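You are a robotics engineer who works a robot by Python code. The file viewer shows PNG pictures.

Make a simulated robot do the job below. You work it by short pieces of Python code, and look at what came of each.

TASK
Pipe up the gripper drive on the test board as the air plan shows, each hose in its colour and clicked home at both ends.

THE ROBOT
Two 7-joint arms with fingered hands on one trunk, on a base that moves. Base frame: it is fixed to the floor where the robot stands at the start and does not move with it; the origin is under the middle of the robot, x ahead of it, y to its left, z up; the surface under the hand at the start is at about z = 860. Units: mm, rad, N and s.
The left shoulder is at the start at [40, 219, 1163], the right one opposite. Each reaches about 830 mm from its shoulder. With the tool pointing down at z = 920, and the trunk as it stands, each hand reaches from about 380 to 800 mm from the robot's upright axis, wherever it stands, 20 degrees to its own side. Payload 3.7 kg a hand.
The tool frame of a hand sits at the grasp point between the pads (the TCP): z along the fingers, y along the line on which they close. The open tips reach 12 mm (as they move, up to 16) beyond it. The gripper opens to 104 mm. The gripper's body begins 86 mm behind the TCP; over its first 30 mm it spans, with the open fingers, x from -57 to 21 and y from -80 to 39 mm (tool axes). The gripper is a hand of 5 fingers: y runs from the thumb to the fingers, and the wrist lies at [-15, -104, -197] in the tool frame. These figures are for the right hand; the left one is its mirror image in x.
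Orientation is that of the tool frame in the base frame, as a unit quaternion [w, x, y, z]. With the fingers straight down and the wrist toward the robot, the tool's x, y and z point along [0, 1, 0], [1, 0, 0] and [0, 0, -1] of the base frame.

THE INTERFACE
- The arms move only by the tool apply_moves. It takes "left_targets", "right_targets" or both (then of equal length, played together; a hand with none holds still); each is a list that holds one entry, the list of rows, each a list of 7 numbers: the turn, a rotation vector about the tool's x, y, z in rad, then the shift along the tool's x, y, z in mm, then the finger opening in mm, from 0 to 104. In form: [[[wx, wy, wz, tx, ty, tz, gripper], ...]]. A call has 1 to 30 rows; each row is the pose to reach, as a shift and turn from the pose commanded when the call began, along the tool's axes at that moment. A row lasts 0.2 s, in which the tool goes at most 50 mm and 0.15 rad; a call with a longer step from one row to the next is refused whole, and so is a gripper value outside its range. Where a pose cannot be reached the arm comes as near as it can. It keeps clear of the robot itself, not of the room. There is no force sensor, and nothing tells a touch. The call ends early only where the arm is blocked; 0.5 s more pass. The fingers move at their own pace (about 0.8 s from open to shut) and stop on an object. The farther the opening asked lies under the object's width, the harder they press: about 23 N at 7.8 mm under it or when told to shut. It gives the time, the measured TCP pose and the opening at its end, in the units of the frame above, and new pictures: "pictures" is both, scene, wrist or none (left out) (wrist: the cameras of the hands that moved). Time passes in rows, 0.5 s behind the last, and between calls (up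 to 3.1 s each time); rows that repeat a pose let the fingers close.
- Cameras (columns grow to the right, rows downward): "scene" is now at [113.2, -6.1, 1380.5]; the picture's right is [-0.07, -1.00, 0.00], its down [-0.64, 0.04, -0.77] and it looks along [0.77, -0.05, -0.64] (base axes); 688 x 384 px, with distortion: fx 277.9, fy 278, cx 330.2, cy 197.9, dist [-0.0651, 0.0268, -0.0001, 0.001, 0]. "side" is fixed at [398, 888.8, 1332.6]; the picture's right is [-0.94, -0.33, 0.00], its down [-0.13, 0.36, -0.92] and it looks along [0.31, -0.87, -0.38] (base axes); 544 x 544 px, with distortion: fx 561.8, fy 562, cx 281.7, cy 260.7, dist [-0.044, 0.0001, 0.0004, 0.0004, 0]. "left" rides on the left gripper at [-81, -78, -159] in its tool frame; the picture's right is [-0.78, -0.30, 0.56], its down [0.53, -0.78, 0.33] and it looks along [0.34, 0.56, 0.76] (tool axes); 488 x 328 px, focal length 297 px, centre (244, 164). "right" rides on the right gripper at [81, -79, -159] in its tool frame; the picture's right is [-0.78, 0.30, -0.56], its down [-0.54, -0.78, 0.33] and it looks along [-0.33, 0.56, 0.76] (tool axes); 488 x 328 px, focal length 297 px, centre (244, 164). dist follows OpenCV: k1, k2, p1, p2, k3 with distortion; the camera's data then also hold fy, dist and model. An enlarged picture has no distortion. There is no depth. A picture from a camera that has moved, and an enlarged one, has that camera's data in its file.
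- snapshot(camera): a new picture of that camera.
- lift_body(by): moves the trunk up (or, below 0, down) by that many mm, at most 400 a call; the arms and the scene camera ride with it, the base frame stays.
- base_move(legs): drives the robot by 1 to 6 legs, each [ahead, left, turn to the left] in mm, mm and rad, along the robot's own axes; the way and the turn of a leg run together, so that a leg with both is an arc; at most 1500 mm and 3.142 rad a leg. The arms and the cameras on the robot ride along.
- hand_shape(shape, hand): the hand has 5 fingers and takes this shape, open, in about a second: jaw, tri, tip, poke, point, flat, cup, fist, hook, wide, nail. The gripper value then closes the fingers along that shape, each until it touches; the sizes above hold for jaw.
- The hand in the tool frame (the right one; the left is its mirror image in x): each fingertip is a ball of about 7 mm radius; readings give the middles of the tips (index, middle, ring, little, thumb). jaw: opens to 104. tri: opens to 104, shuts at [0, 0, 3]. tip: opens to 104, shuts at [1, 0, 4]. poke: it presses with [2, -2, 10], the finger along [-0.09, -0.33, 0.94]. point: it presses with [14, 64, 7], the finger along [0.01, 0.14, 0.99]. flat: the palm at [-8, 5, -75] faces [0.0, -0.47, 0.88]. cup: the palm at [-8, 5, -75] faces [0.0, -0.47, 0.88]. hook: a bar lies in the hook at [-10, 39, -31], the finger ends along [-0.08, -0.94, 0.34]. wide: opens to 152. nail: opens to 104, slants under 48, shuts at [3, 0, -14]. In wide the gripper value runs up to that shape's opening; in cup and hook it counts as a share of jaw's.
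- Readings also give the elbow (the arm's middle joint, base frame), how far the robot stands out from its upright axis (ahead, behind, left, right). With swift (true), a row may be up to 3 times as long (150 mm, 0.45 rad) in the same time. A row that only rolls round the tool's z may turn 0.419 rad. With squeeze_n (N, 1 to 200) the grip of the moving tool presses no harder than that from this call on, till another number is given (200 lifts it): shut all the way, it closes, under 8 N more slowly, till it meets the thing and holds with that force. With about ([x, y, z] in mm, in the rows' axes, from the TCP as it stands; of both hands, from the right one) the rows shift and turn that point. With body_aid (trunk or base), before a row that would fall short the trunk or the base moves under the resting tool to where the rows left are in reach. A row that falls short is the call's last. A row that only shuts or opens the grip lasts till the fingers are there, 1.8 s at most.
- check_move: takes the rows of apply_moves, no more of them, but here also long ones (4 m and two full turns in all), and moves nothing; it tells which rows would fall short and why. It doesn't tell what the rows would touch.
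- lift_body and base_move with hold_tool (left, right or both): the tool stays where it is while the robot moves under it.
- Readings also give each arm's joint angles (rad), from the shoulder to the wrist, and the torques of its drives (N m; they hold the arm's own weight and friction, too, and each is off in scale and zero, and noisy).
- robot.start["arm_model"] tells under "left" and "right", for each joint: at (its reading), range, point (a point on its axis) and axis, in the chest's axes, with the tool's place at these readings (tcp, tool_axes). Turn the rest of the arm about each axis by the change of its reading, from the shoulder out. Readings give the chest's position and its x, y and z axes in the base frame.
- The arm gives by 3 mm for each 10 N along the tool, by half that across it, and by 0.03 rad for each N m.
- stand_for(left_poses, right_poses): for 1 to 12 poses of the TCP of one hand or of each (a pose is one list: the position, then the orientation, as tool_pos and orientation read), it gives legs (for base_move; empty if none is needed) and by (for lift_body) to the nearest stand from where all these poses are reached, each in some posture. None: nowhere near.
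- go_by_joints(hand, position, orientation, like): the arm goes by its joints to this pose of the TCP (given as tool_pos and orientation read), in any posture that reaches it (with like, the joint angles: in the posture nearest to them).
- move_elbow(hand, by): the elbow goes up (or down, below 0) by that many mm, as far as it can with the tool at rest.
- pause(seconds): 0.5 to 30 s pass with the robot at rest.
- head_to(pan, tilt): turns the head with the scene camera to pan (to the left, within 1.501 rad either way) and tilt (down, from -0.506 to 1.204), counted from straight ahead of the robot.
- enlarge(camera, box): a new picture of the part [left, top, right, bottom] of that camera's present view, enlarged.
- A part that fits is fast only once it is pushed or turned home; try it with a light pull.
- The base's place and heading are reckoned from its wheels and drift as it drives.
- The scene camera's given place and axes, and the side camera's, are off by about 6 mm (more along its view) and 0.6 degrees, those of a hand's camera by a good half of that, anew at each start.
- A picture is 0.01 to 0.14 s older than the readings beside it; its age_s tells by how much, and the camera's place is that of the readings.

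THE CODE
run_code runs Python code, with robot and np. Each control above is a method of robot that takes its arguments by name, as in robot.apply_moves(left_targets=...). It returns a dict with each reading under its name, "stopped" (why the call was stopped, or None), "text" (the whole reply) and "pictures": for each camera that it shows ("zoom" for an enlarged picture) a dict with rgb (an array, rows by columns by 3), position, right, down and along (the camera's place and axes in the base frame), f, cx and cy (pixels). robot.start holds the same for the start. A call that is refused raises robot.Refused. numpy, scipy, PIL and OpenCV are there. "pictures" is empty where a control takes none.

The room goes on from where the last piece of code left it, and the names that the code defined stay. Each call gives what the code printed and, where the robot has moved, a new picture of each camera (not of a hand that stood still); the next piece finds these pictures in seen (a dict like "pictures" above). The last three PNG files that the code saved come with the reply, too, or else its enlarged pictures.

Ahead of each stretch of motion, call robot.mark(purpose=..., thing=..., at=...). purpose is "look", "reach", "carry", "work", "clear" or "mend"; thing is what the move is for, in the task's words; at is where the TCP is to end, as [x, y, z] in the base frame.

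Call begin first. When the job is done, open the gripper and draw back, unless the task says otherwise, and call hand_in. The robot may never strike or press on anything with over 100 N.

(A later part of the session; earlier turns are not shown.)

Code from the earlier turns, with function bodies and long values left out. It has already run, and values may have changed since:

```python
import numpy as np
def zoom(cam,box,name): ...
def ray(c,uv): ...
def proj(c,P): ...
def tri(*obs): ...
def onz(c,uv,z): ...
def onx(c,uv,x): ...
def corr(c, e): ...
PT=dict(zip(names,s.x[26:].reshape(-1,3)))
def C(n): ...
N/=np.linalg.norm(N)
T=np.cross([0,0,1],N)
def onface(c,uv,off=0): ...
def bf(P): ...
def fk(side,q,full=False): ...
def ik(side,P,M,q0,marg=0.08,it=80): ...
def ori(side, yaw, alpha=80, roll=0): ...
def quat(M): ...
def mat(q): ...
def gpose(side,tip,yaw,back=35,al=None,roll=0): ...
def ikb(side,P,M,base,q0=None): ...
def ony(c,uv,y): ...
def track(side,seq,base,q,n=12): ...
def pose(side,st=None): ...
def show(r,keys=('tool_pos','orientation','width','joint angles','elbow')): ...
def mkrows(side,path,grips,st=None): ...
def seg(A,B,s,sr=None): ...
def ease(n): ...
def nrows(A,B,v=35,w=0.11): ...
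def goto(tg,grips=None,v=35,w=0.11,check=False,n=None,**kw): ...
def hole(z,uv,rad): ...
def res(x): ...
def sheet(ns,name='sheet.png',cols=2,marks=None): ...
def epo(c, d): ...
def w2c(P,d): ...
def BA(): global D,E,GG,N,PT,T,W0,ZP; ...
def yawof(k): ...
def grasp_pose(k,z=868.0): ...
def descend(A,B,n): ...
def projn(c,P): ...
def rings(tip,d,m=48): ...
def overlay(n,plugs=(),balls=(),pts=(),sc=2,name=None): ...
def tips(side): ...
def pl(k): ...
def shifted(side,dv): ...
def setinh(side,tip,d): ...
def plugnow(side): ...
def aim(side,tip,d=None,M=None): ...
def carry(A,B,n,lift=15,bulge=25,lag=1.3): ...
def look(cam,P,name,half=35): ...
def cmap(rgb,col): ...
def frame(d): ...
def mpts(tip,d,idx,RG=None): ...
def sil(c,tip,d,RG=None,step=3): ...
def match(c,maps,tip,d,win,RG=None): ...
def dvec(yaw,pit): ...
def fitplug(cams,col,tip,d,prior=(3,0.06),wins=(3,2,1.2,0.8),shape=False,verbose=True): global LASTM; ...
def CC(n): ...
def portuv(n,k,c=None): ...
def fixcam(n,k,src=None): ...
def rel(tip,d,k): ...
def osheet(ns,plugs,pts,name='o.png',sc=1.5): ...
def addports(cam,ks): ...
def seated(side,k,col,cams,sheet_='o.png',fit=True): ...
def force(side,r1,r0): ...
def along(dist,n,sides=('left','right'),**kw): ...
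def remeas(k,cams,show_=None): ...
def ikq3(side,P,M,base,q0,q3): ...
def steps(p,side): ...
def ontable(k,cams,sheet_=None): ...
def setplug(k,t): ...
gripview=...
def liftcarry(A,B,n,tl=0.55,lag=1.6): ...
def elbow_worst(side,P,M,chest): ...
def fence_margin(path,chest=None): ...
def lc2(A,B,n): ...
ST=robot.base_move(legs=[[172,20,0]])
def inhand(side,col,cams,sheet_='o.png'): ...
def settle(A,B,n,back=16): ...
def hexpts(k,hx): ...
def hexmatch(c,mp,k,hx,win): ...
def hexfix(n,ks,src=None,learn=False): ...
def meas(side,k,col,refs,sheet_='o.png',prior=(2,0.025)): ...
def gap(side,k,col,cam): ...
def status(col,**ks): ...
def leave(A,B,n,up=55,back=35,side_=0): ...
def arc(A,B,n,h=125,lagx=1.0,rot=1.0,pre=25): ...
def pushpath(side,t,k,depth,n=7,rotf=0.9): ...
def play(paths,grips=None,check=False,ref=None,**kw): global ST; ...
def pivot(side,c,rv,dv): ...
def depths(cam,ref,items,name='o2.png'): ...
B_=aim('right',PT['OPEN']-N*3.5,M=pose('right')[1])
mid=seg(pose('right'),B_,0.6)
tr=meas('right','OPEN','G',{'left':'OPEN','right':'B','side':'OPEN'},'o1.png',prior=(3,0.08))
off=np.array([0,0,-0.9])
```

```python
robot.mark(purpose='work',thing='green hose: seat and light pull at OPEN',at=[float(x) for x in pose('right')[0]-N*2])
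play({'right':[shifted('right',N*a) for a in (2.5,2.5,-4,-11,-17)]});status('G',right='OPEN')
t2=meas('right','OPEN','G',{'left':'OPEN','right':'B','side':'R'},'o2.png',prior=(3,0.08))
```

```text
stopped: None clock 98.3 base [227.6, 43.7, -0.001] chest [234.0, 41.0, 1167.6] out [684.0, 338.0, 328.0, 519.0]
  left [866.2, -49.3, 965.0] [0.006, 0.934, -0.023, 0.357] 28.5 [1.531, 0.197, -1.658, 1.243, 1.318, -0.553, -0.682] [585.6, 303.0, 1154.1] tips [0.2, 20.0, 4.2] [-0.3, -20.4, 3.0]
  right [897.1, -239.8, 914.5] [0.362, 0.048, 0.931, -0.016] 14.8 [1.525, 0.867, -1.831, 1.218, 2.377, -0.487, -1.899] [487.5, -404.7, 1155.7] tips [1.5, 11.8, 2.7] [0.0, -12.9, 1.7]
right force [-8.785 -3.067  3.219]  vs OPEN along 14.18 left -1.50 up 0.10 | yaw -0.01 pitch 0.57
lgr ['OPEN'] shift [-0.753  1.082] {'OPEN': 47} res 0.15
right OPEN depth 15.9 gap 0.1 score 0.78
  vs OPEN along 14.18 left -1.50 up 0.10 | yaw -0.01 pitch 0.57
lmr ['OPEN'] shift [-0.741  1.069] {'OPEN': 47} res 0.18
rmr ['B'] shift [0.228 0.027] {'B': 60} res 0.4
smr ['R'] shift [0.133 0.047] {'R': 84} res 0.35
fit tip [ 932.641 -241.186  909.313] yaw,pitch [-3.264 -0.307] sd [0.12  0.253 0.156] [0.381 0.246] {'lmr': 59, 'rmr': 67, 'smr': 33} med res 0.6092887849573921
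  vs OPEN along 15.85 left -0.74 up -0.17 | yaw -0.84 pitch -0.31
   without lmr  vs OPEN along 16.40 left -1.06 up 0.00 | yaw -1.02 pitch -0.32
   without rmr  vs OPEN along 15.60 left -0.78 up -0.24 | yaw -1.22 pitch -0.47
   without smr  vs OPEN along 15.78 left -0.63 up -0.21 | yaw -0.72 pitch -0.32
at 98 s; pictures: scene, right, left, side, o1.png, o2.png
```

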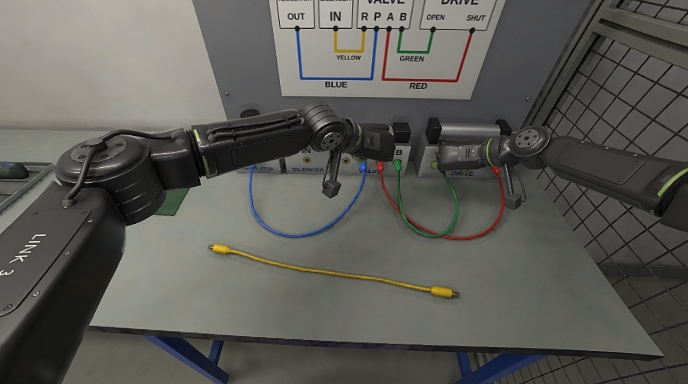

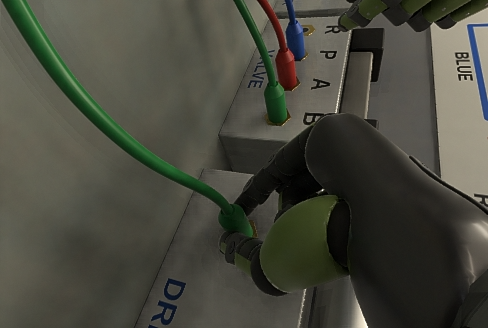

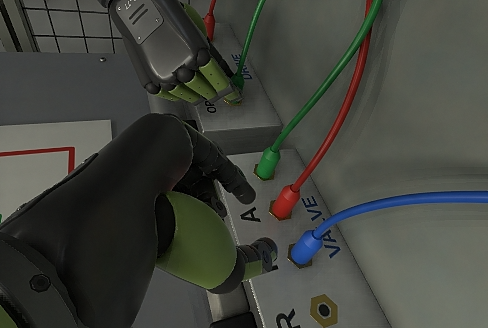

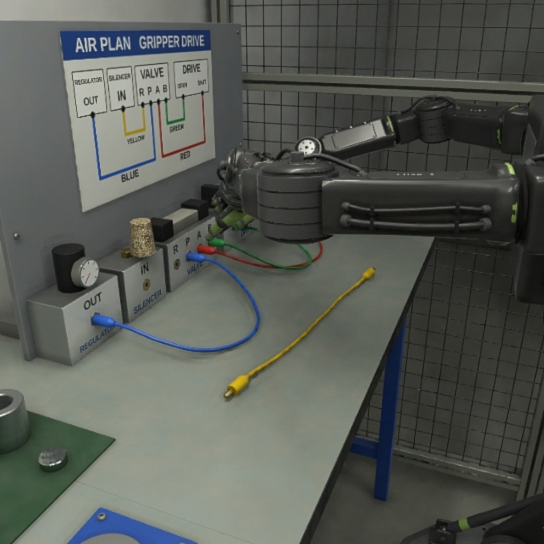

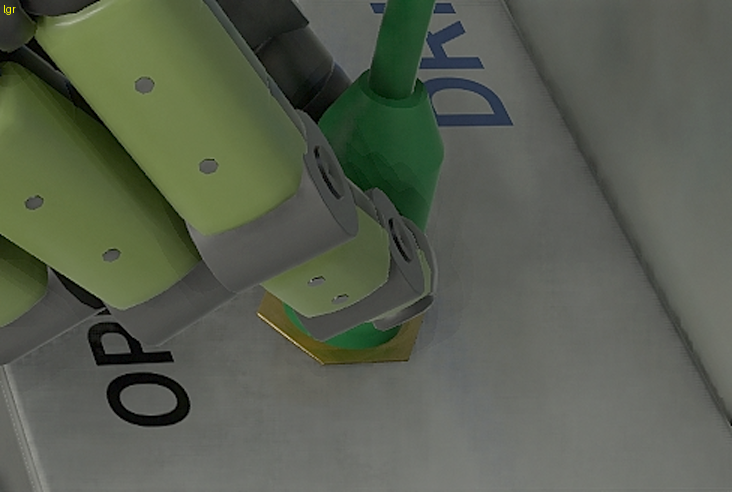

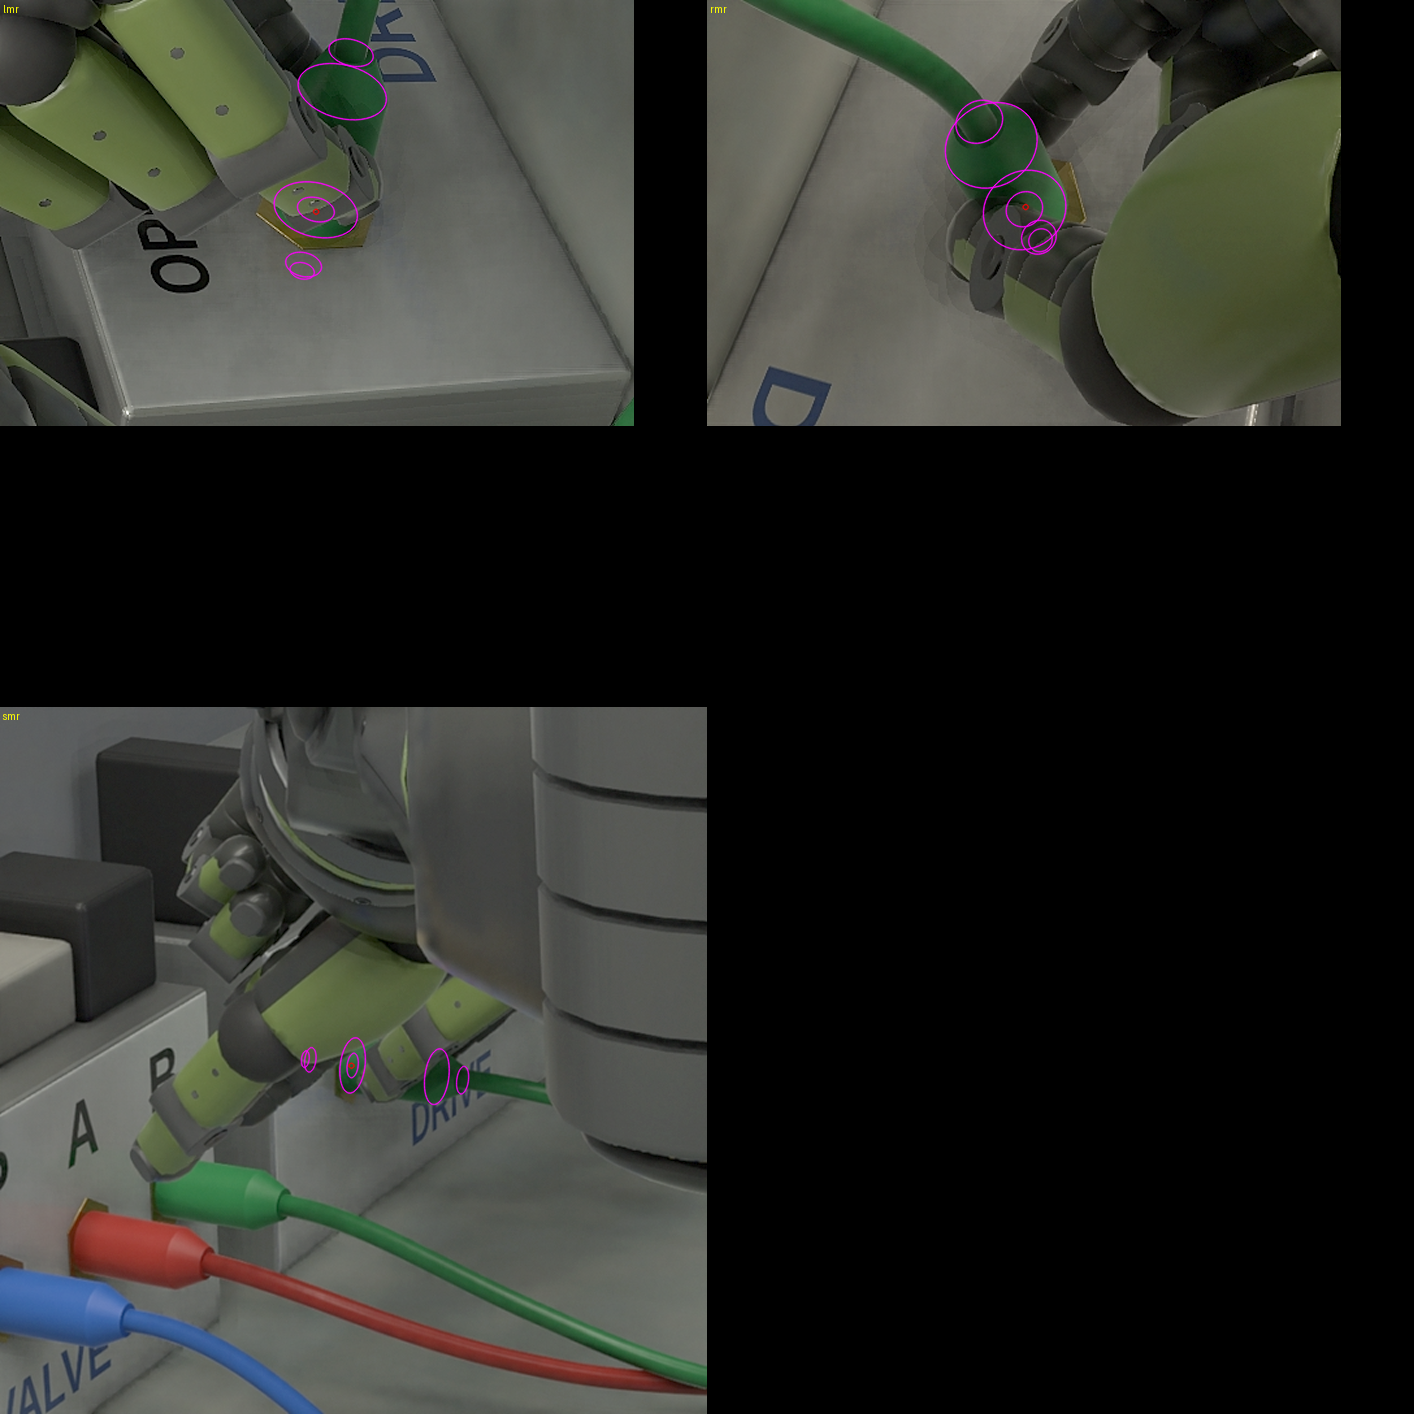

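```python
for k in ['YL','YR']:
    ns,o=ontable(k,['scene']);print(pl(k)[0],yawof(k))
G={'left':grasp_pose('YL'),'right':grasp_pose('YR')}
L=pose('left');LB=(G['left'][0]+[0,0,75],G['left'][1])
paths={'left':[L]+[(seg(L,LB,s_)[0]+[0,0,20*np.sin(np.pi*s_)],seg(L,LB,s_)[1]) for s_ in ease(18)],'right':leave(pose('right'),(G['right'][0]+[0,0,70],G['right'][1]),18,up=85,back=25,side_=50)}
print([steps(paths[s_],s_) for s_ in G],fence_margin(paths['right']))
r=play(paths,{'left':30,'right':30},check=True)
```

```text
hqYL fit tip [686.258 314.517 867.269] yaw,pitch [78.656 -0.566] sd [0.14  0.169 0.03 ] [0.282 0.115] {'hqYL': 100} med res 0.5658985280900921
[684.338 313.376 867.443] 79.01702628453133
hqYR fit tip [ 576.477 -194.578  867.27 ] yaw,pitch [-101.165   -0.584] sd [0.108 0.132 0.03 ] [0.234 0.116] {'hqYR': 126} med res 0.7094627459490036
[ 577.13  -196.859  867.276] -100.95143583958435
[(np.float64(27.211876305694474), np.float64(0.10272130344747907)), (np.float64(32.4740898465217), np.float64(0.13000844494951524))] [108, 105, 100, 92, 83, 77, 73, 72, 75, 83, 97, 116, 137, 157, 174, 187, 197, 202, 206]
every row is in reach
left fingertips at the last pose, as now bent (base frame): [[695.0, 275.0, 942.0], [666.0, 252.0, 986.0], [664.0, 259.0, 1003.0], [664.0, 263.0, 1015.0], [654.0, 282.0, 943.0]]
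right fingertips at the last pose, as now bent (base frame): [[591.0, -164.0, 938.0], [583.0, -128.0, 990.0], [581.0, -135.0, 1006.0], [579.0, -140.0, 1019.0], [566.0, -159.0, 940.0]]
at 98 s; pictures: scene, side, 612_zoom.png, 614_zoom.png
```

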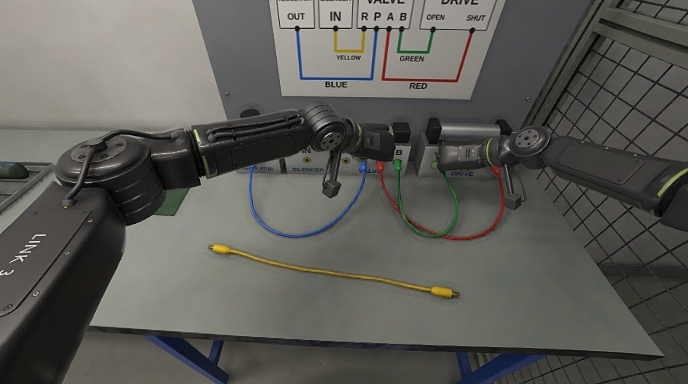

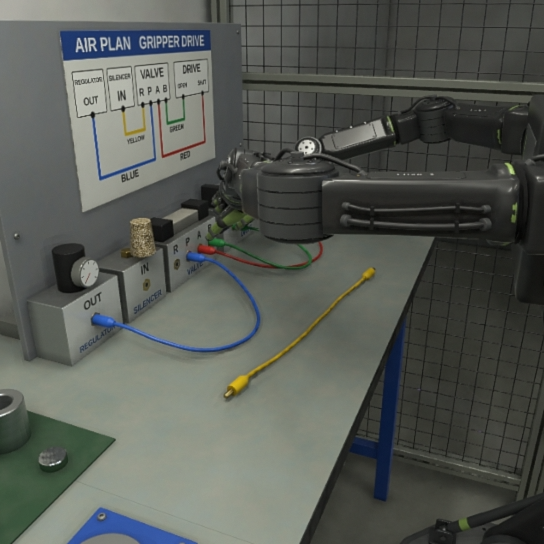

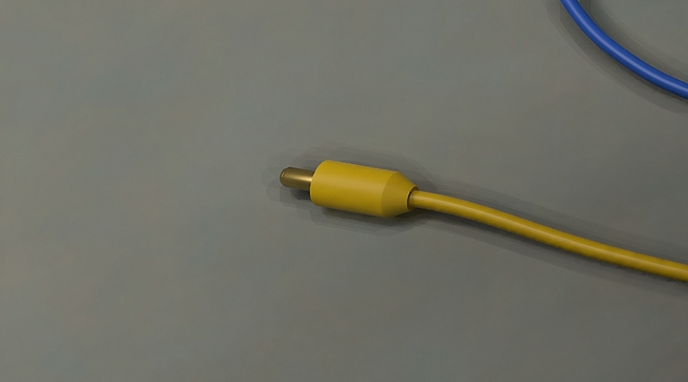

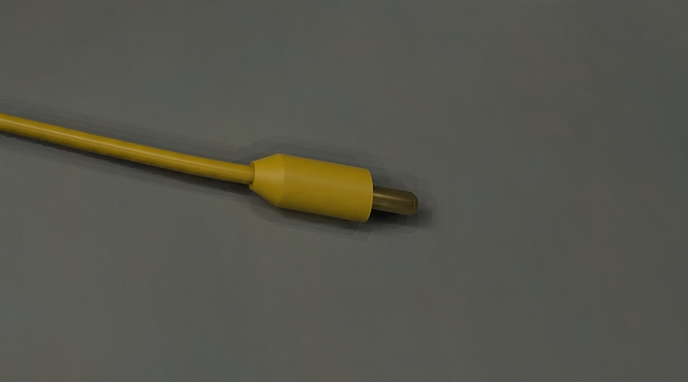

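```python
robot.mark(purpose='reach',thing='yellow hose',at=[float(x) for x in G['left'][0]])
play(paths,{'left':30,'right':30})
nsL,oL=ontable('YL',['left','side']);nsR,oR=ontable('YR',['right'])
osheet([nsL[0],nsR[0]],[oL[nsL[0]],oR[nsR[0]]],[],'o1.png')
```

```text
stopped: None clock 104.5 base [227.2, 43.7, -0.001] chest [230.1, 42.6, 1166.0] out [490.0, 341.0, 490.0, 389.0]
  left [674.6, 276.1, 946.0] [-0.226, 0.72, 0.596, 0.276] 31.7 [1.44, 0.764, -1.674, 2.255, 0.515, -1.885, 0.956] [507.6, 468.6, 1131.3] tips [-0.8, 22.4, 3.4] [-0.4, -23.0, 3.5]
  right [580.5, -159.4, 942.5] [0.23, 0.718, 0.595, -0.28] 30.8 [1.822, 0.367, -2.079, 2.302, 1.182, -2.002, 1.834] [562.4, -275.6, 1236.2] tips [-0.1, 20.8, 3.9] [0.5, -22.6, 2.3]
lqYL fit tip [686.122 313.843 867.269] yaw,pitch [78.319 -0.607] sd [0.122 0.138 0.03 ] [0.205 0.125] {'lqYL': 109} med res 0.20990057279889787
sqYL fit tip [684.704 314.993 867.269] yaw,pitch [79.069 -0.559] sd [0.1   0.126 0.03 ] [0.202 0.107] {'sqYL': 113} med res 0.5138589274035791
rqYR fit tip [ 576.4   -196.58   867.273] yaw,pitch [-101.677   -0.573] sd [0.145 0.164 0.031] [0.241 0.111] {'rqYR': 95} med res 0.5348331604651099
at 105 s; pictures: scene, right, left, side, o1.png
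```

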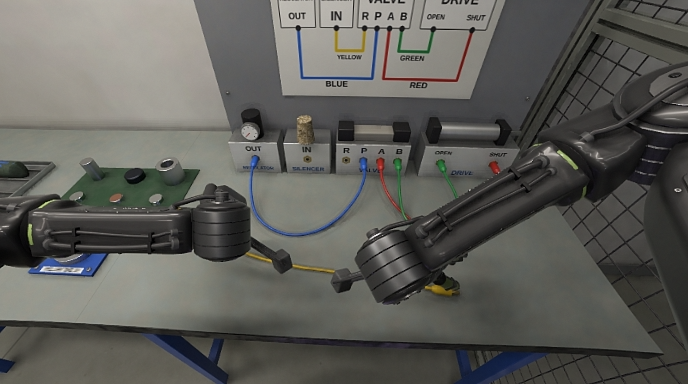

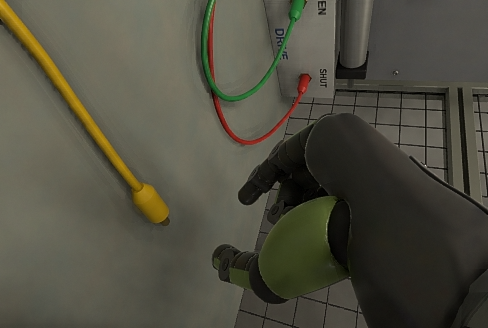

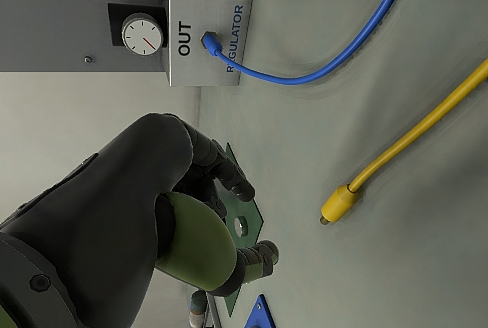

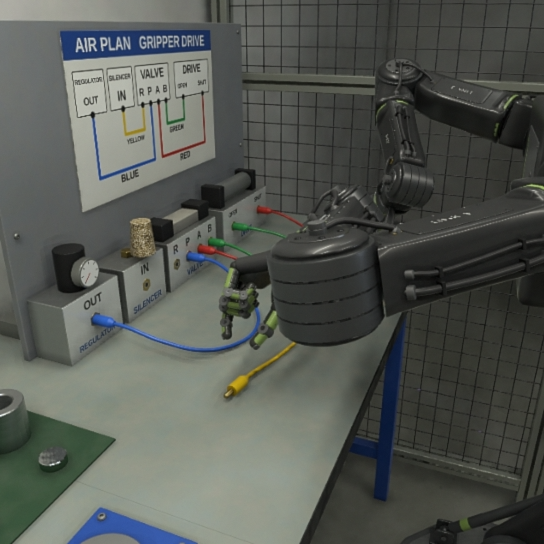

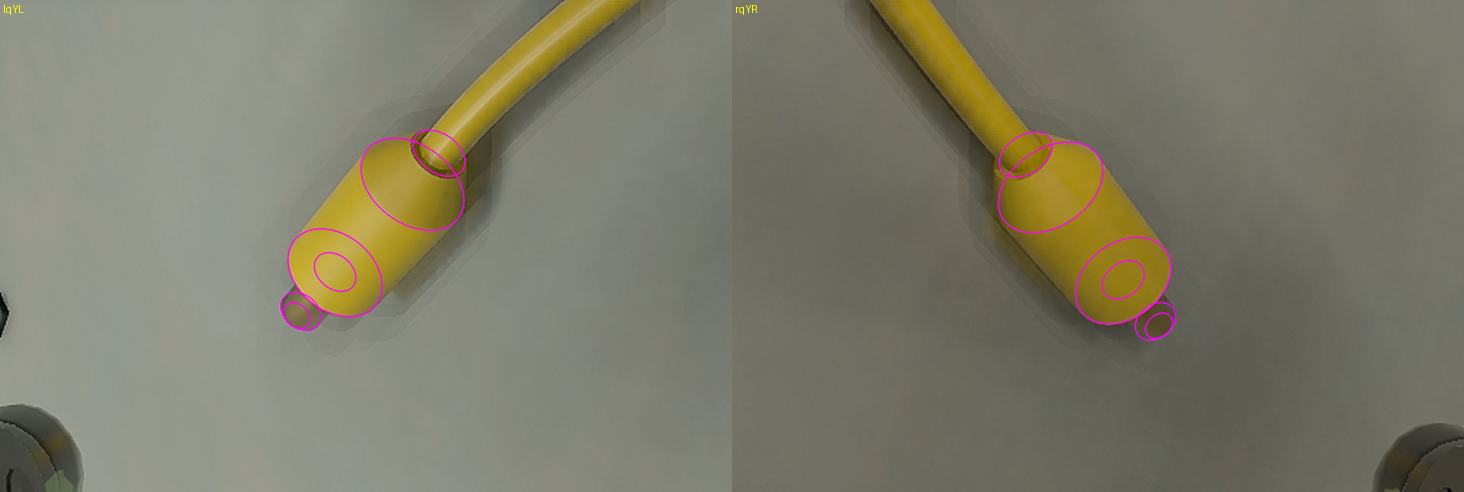

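```python
setplug('YL',(oL['lqYL'][0]-[0.3,0,0],dvec(np.radians(78.6),-0.01)));setplug('YR',(oR['rqYR'][0]+[0,0.5,0],dvec(np.radians(-101.4),-0.01)))
G={'left':grasp_pose('YL',867.6),'right':grasp_pose('YR',867.6)}
g=[30]*7+[20,10,0,0]
paths={s_:descend(pose(s_),G[s_],6)+[G[s_]]*5 for s_ in G}
r=play(paths,{'left':g,'right':g},check=True)
if 'every row is in reach' in r['text']:
    play(paths,{'left':g,'right':g});print(tips('left'),tips('right'));gv=gripview('Y')
    INH={'left':(np.array([24.5,-1.0,28.3]),np.array([0.743,0.0,0.67])),'right':(np.array([-25.0,0.5,28.0]),np.array([-0.745,0.0,0.667]))}
    TG={'right':aim('right',PT['R']-N*9),'left':aim('left',PT['IN']-N*24+T*80+[0,0,12])}
    paths={s_:arc(pose(s_),TG[s_],22,h=100,lagx=0.8) for s_ in TG};print([steps(paths[s_],s_) for s_ in G],fence_margin(paths['right']))
    print(np.array([np.r_[a[0],b[0],np.linalg.norm(a[0]-b[0])] for a,b in zip(paths['left'],paths['right'])]).round())
    r=play(paths,check=True)
```

```text
every row is in reach
left fingertips at the last pose, as now bent (base frame): [[700.0, 275.0, 866.0], [670.0, 254.0, 910.0], [668.0, 261.0, 927.0], [668.0, 264.0, 940.0], [656.0, 284.0, 867.0]]
right fingertips at the last pose, as now bent (base frame): [[604.0, -168.0, 866.0], [584.0, -136.0, 910.0], [580.0, -141.0, 928.0], [578.0, -145.0, 940.0], [560.0, -158.0, 867.0]]
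stopped: None clock 107.8 base [227.2, 43.7, -0.001] chest [229.6, 42.7, 1166.0] out [487.0, 341.0, 486.0, 356.0]
  left [679.4, 276.7, 871.1] [-0.228, 0.721, 0.591, 0.28] 15.6 [1.311, 0.733, -1.798, 2.149, 0.337, -1.782, 1.031] [505.3, 459.0, 1098.0] tips [-0.9, 13.1, 2.9] [0.0, -11.4, 1.7]
  right [582.9, -161.6, 871.0] [0.229, 0.722, 0.591, -0.277] 10.9 [1.754, 0.25, -2.3, 2.199, 1.087, -1.838, 1.963] [579.6, -241.4, 1213.2] tips [0.8, 13.3, 4.5] [0.0, -12.5, 1.8]
[array([692.503, 275.38 , 868.379]), array([668.452, 280.069, 869.819])] [array([ 595.477, -166.592,  867.17 ]), array([ 570.411, -160.331,  869.624])]
fit tip [686.455 313.457 867.507] yaw,pitch [77.908 -0.841] sd [0.761 0.924 0.381] [0.588 0.516] {'l9': 49} med res 0.44324180290170595
left grip back from tip 36.21109857169737 balls above axis 1.0597721191546725
fit tip [ 576.918 -195.608  867.533] yaw,pitch [-102.572    0.209] sd [0.418 1.209 0.411] [0.705 0.781] {'r9': 42} med res 0.40172262122898805
right grip back from tip 32.684467351248806 balls above axis 0.9833394282781001
[(np.float64(32.18588492233947), np.float64(0.094821748850036)), (np.float64(32.13033474459273), np.float64(0.11568486834785782))] [199, 197, 195, 193, 189, 185, 182, 179, 177, 176, 176, 177, 179, 181, 184, 188, 193, 199, 206, 211, 216, 221]
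[[ 679.  277.  892.  583. -162.  891.  449.]
 [ 685.  276.  919.  591. -160.  915.  445.]
 [ 693.  274.  950.  603. -156.  944.  439.]
 [ 702.  271.  981.  617. -150.  972.  430.]
 [ 712.  267. 1007.  634. -143.  996.  418.]
 [ 724.  263. 1023.  652. -134. 1011.  403.]
 [ 737.  257. 1026.  673. -123. 1014.  386.]
 [ 751.  251. 1026.  694. -110. 1014.  366.]
 [ 765.  245. 1026.  716.  -96. 1014.  345.]
 [ 778.  238. 1026.  738.  -82. 1014.  322.]
 [ 791.  230. 1026.  759.  -67. 1014.  299.]
 [ 802.  223. 1026.  778.  -52. 1014.  277.]
 [ 812.  217. 1026.  795.  -38. 1014.  256.]
 [ 820.  210. 1026.  810.  -25. 1014.  236.]
 [ 828.  205. 1025.  823.  -14. 1013.  220.]
 [ 835.  201. 1017.  835.   -5. 1005.  206.]
 [ 842.  197. 1004.  846.    2.  992.  195.]
 [ 850.  194.  987.  856.    8.  975.  187.]
 [ 857.  193.  969.  864.   10.  957.  183.]
 [ 863.  192.  952.  870.   10.  940.  183.]
 [ 869.  192.  937.  876.   10.  925.  183.]
 [ 874.  192.  926.  881.    9.  914.  183.]]
every row is in reach
left fingertips at the last pose, as now bent (base frame): [[874.0, 180.0, 921.0], [842.0, 197.0, 972.0], [850.0, 200.0, 988.0], [855.0, 201.0, 999.0], [875.0, 205.0, 922.0]]
right fingertips at the last pose, as now bent (base frame): [[884.0, 22.0, 909.0], [852.0, 6.0, 960.0], [859.0, 4.0, 976.0], [863.0, 1.0, 987.0], [882.0, -3.0, 911.0]]
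at 108 s; pictures: scene, right, left, side, r9.png, l9.png, o1.png
```

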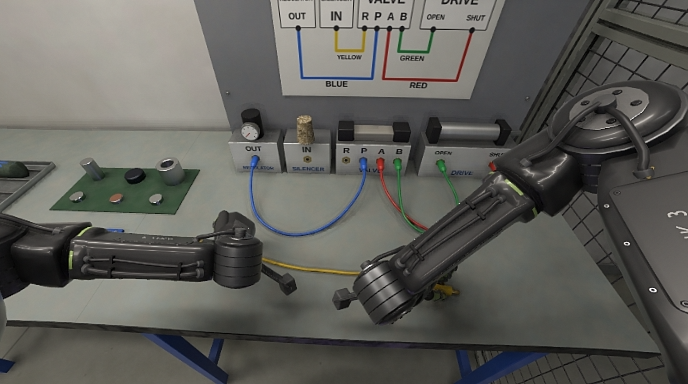

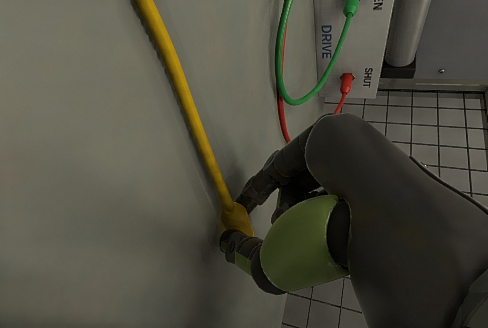

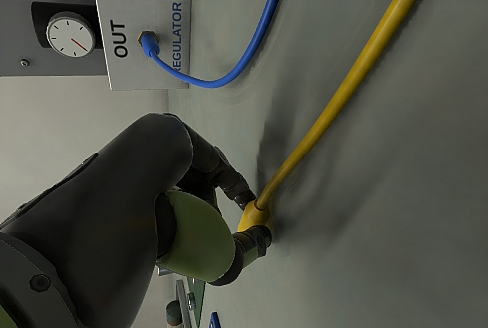

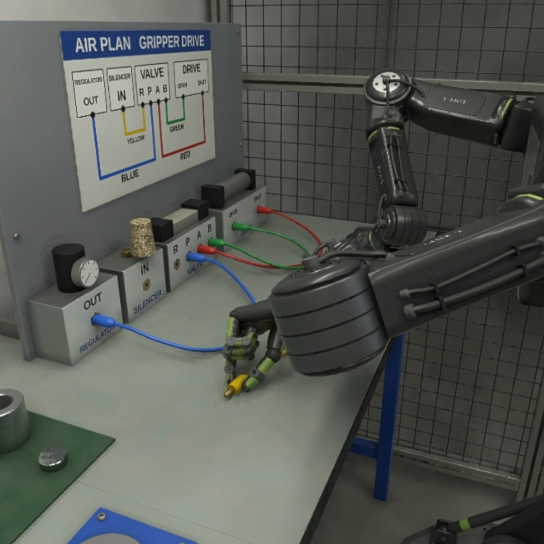

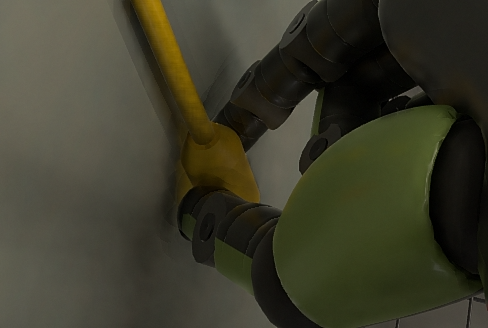

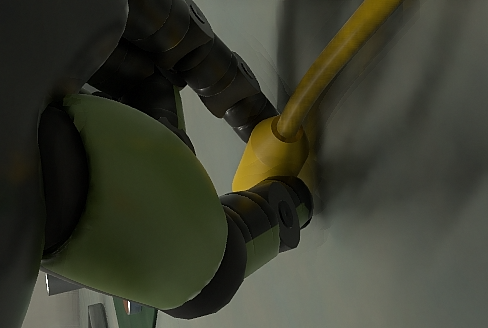

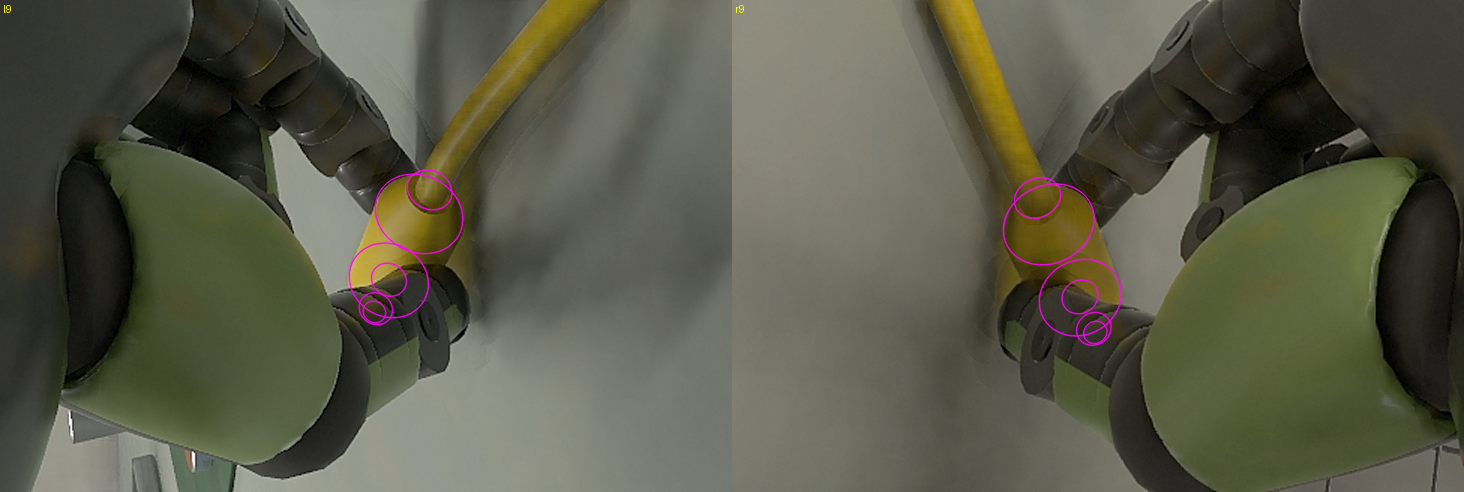

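```python
robot.mark(purpose='carry',thing='yellow hose to valve R and silencer IN',at=[float(x) for x in TG['right'][0]])
play(paths)
if not ST['stopped']: tr=meas('right','R','Y',{'left':'R','right':'IN','side':'R'},'o1.png',prior=(3,0.08))
```

```text
stopped: None clock 113.3 base [227.2, 43.7, -0.001] chest [231.9, 43.0, 1167.4] out [671.0, 340.0, 487.0, 401.0]
  left [872.8, 192.5, 922.5] [0.01, 0.935, -0.016, 0.355] 12.8 [1.375, 0.745, -1.534, 1.388, 1.813, -0.557, -1.435] [510.5, 464.8, 1117.0] tips [-1.3, 13.3, 3.6] [-0.4, -12.2, 3.3]
  right [882.4, 9.3, 913.0] [0.351, 0.022, 0.936, -0.005] 12.9 [1.696, 0.384, -2.117, 1.333, 1.616, -0.194, -0.735] [567.8, -277.4, 1195.2] tips [0.7, 12.4, 3.5] [0.7, -13.8, 2.4]
  vs R along -7.74 left -0.04 up -1.13 | yaw -0.13 pitch -0.73
lmr ['R'] shift [1.162 0.078] {'R': 81} res 0.38
rmr ['IN'] shift [0.118 0.566] {'IN': 37} res 0.08
smr ['R'] shift [0. 0.] {'R': 0} res 0.0
fit tip [917.376   7.481 908.126] yaw,pitch [-3.643 -0.297] sd [0.107 0.227 0.13 ] [0.347 0.207] {'lmr': 84, 'rmr': 74, 'smr': 0} med res 0.617140280823875
  vs R along -9.97 left -0.82 up -1.34 | yaw -1.22 pitch -0.30
   without lmr  vs R along -11.54 left -1.31 up -0.89 | yaw -0.96 pitch -0.37
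   without rmr  vs R along -11.66 left 0.73 up -0.86 | yaw -2.89 pitch -0.91
   without smr  vs R along -9.97 left -0.83 up -1.36 | yaw -1.23 pitch -0.32
at 113 s; pictures: scene, right, left, side, o1.png
```

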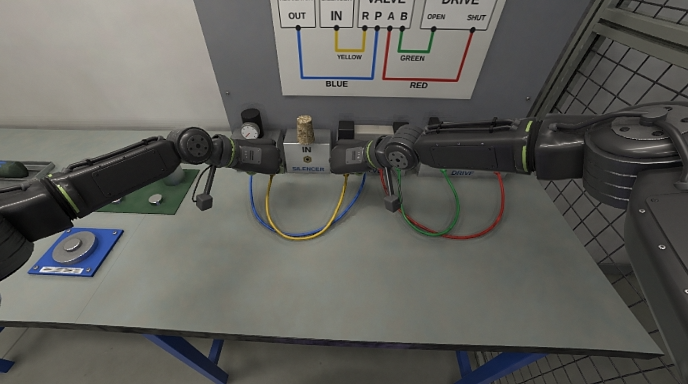

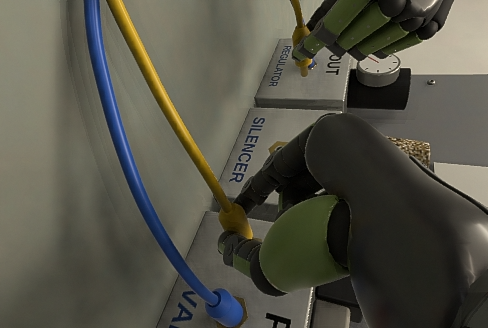

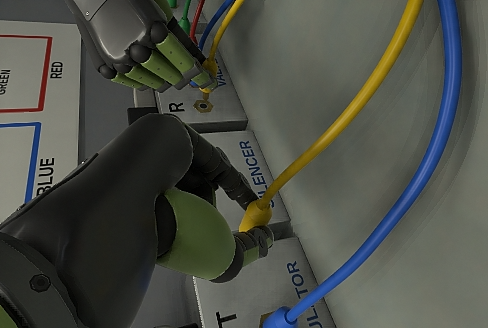

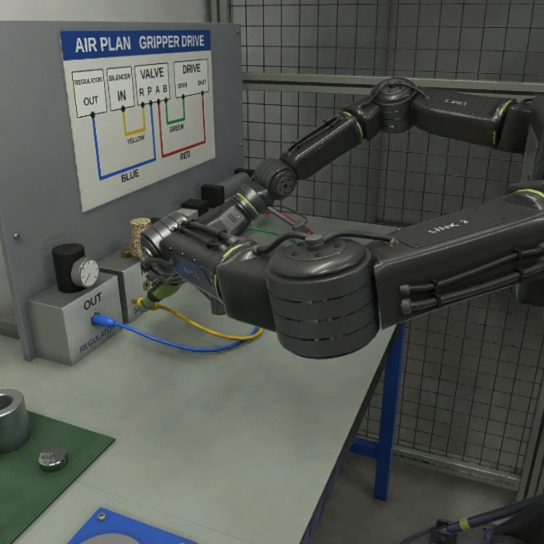

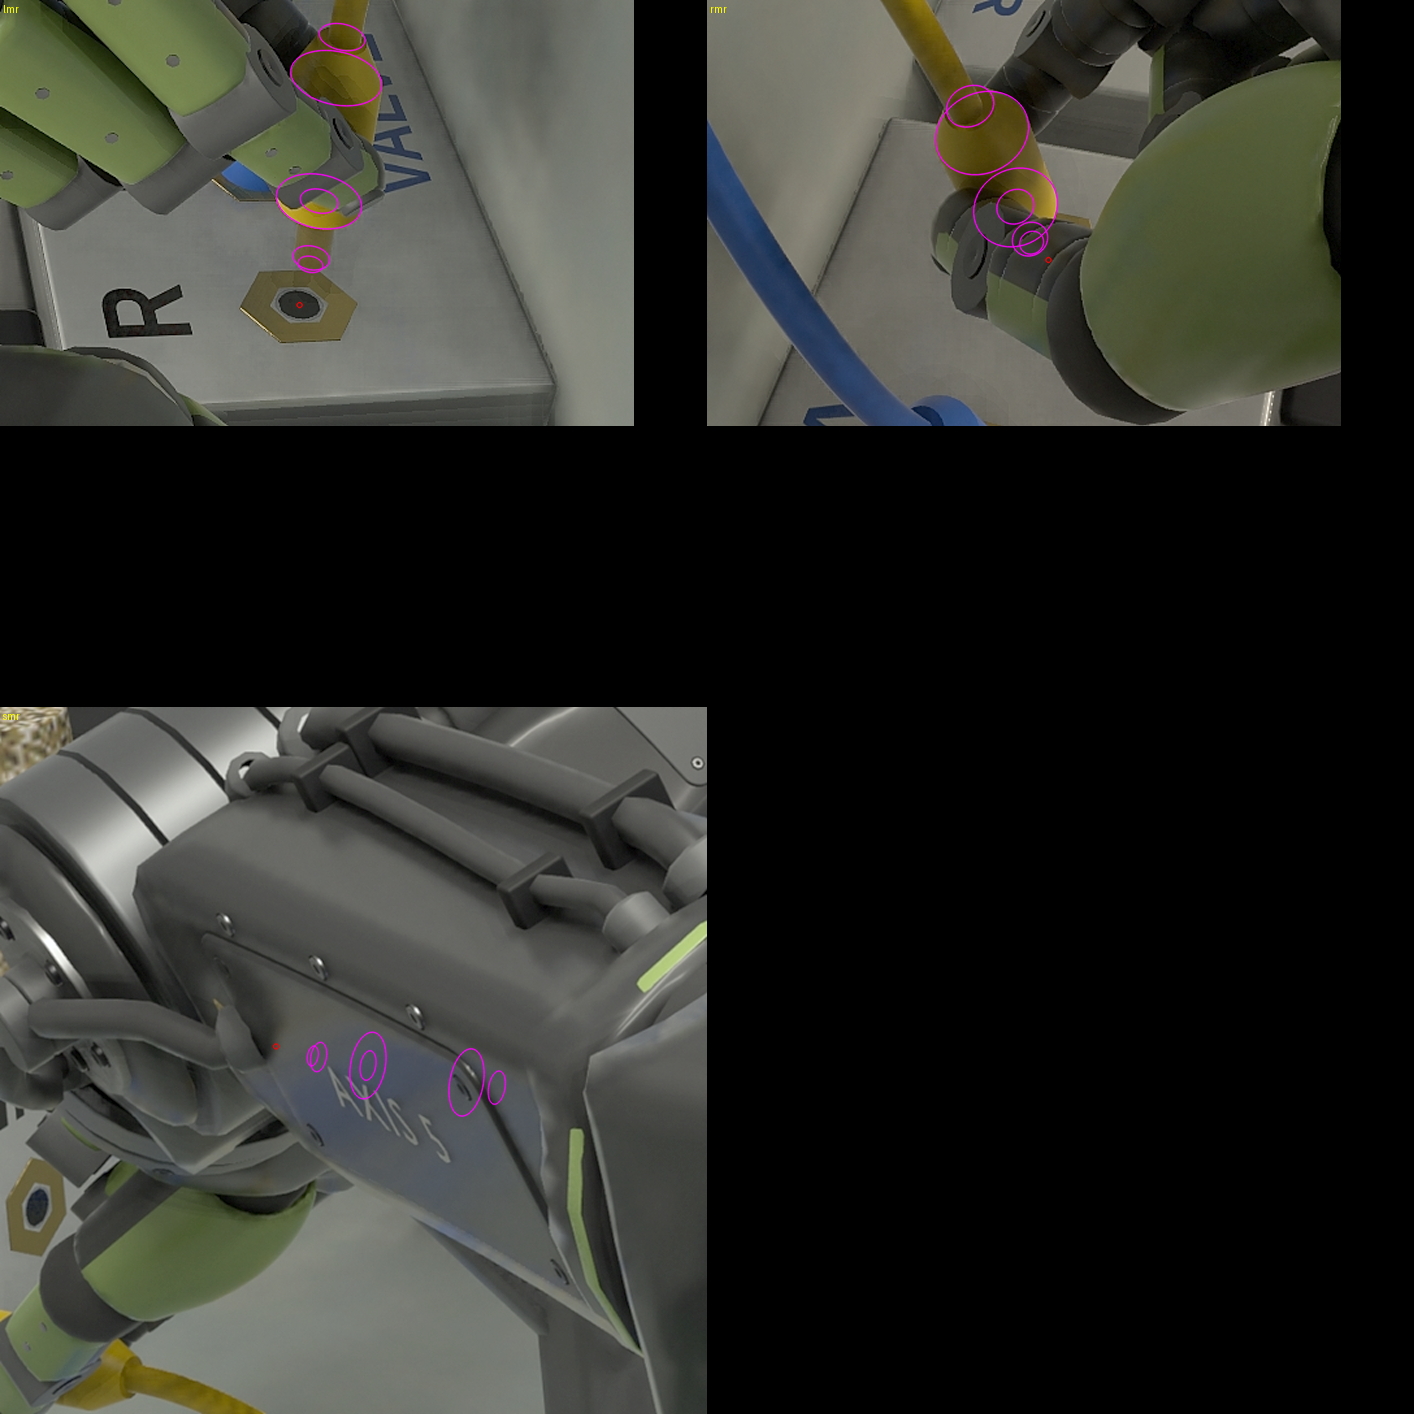

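```python
setinh('right',*tr)
B_=aim('right',PT['R']-N*3.5+[0,0,-0.3],M=pose('right')[1]);mid=seg(pose('right'),B_,0.6)
play({'right':[(mid[0]-N*2,mid[1]),(B_[0]-N*2,B_[1]),B_]})
tr=meas('right','R','Y',{'left':'R','right':'P'},'o1.png',prior=(3,0.08))
tr2=meas('right','R','Y',{'left':'R','right':'IN'},'o2.png',prior=(3,0.08))
```

```text
stopped: None clock 114.2 base [227.2, 43.7, -0.001] chest [231.8, 43.1, 1167.4] out [677.0, 340.0, 487.0, 403.0]
  left [872.6, 192.4, 922.6] [0.01, 0.935, -0.016, 0.355] 12.8 [1.375, 0.745, -1.534, 1.388, 1.813, -0.557, -1.433] [510.5, 464.8, 1117.0] tips [-1.3, 13.3, 3.6] [-0.4, -12.2, 3.3]
  right [887.3, 8.7, 913.0] [0.355, 0.014, 0.935, -0.002] 12.9 [1.648, 0.398, -2.037, 1.297, 1.707, -0.237, -0.901] [568.0, -282.5, 1179.7] tips [0.7, 12.4, 3.5] [0.7, -13.8, 2.4]
  vs R along -5.01 left -0.61 up -1.05 | yaw -0.24 pitch 0.18
lmr ['R'] shift [1.146 0.11 ] {'R': 77} res 0.35
rmr ['P'] shift [0.256 0.304] {'P': 40} res 0.19
fit tip [923.363   7.448 908.275] yaw,pitch [-2.488  0.221] sd [0.096 0.191 0.104] [0.302 0.166] {'lmr': 82, 'rmr': 68} med res 0.43566608917497707
  vs R along -3.98 left -0.60 up -1.19 | yaw -0.06 pitch 0.22
  vs R along -5.01 left -0.61 up -1.05 | yaw -0.24 pitch 0.18
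lmr ['R'] shift [1.141 0.107] {'R': 77} res 0.35
rmr ['IN'] shift [0.374 0.545] {'IN': 44} res 0.05
fit tip [923.321   7.521 908.299] yaw,pitch [-2.532  0.2  ] sd [0.093 0.189 0.101] [0.302 0.162] {'lmr': 82, 'rmr': 71} med res 0.42373312927139445
  vs R along -4.03 left -0.53 up -1.17 | yaw -0.10 pitch 0.20
at 114 s; pictures: scene, right, side, o1.png, o2.png
```

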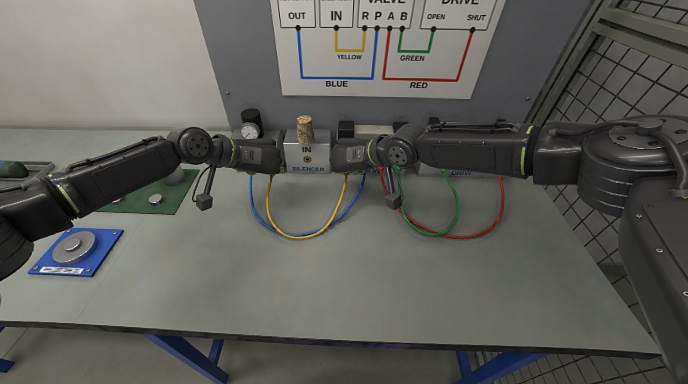

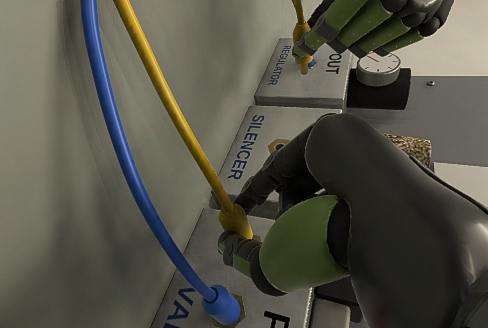

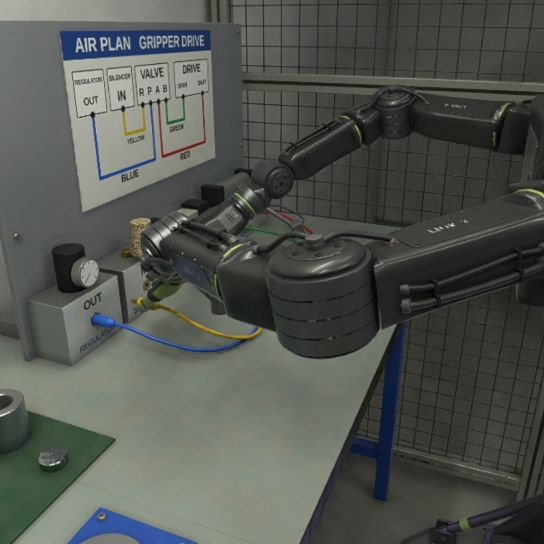

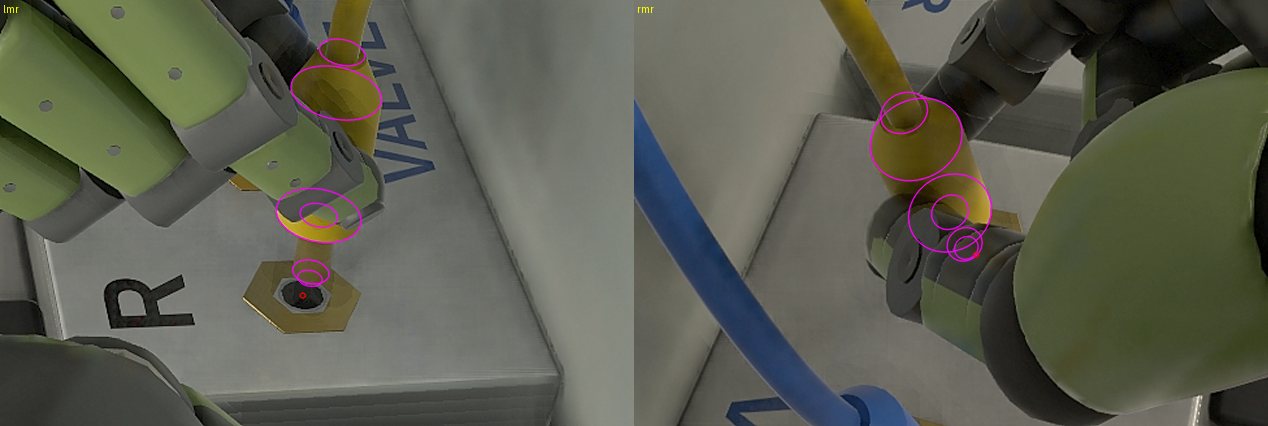

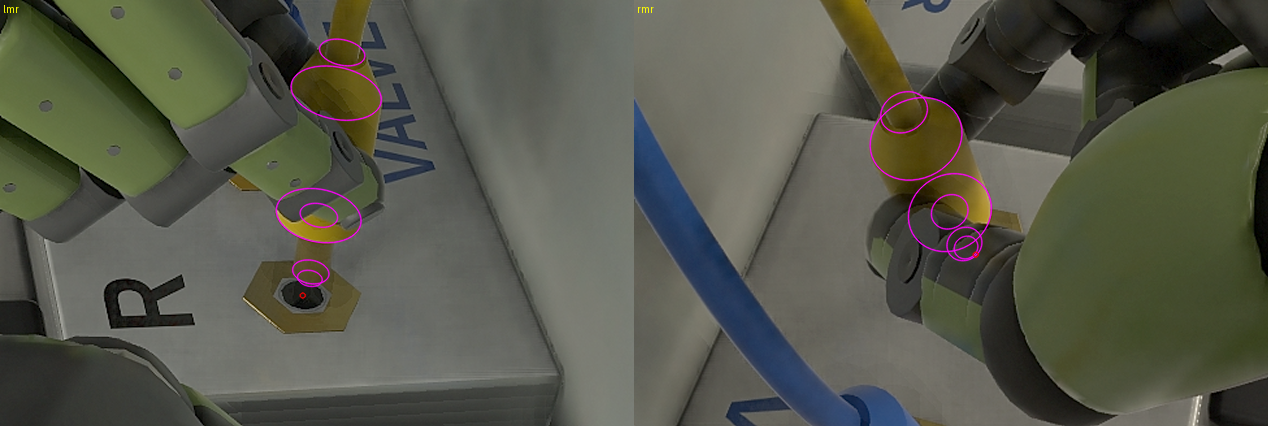

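```python
setinh('right',*tr);R0=ST
robot.mark(purpose='work',thing='yellow hose: push the plug home in R',at=[float(x) for x in pose('right')[0]+N*20])
off=np.array([0,0,1.3])+T*0.4
play({'right':[shifted('right',off+N*a-T*0.04*a) for a in (1,3,6,9.5,13)]});status('Y',right='R')
t2=meas('right','R','Y',{'left':'R','right':'P'},'o2.png',prior=(3,0.08))
```

```text
stopped: None clock 115.8 base [227.1, 43.7, -0.001] chest [230.0, 43.4, 1165.9] out [687.0, 340.0, 487.0, 400.0]
  left [871.4, 194.3, 923.1] [0.01, 0.935, -0.016, 0.355] 12.8 [1.374, 0.744, -1.532, 1.386, 1.815, -0.559, -1.436] [510.5, 462.2, 1122.3] tips [-1.3, 13.3, 3.6] [-0.4, -12.2, 3.3]
  right [898.4, 9.5, 914.6] [0.354, 0.011, 0.935, -0.001] 11.7 [1.597, 0.393, -1.948, 1.229, 1.78, -0.3, -1.038] [567.8, -283.0, 1168.6] tips [0.7, 12.4, 3.5] [1.1, -13.0, 1.8]
right force [ 2.12  -2.846  1.431]  vs R along 7.06 left 0.90 up 0.34 | yaw 0.30 pitch 0.12
lgr ['R'] shift [ 1.13  -0.305] {'R': 83} res 0.21
right R depth 18.9 gap -2.9 score 0.57
  vs R along 7.06 left 0.90 up 0.34 | yaw 0.30 pitch 0.12
lmr ['R'] shift [ 1.125 -0.303] {'R': 83} res 0.2
rmr ['P'] shift [-0.23  -0.219] {'P': 54} res 0.22
fit tip [932.571   7.736 909.489] yaw,pitch [-2.738 -0.376] sd [0.12  0.296 0.126] [0.44  0.193] {'lmr': 61, 'rmr': 66} med res 0.37421938180497305
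  vs R along 5.20 left 0.08 up 0.02 | yaw -0.31 pitch -0.38
at 116 s; pictures: scene, right, side, o1.png, o2.png
```

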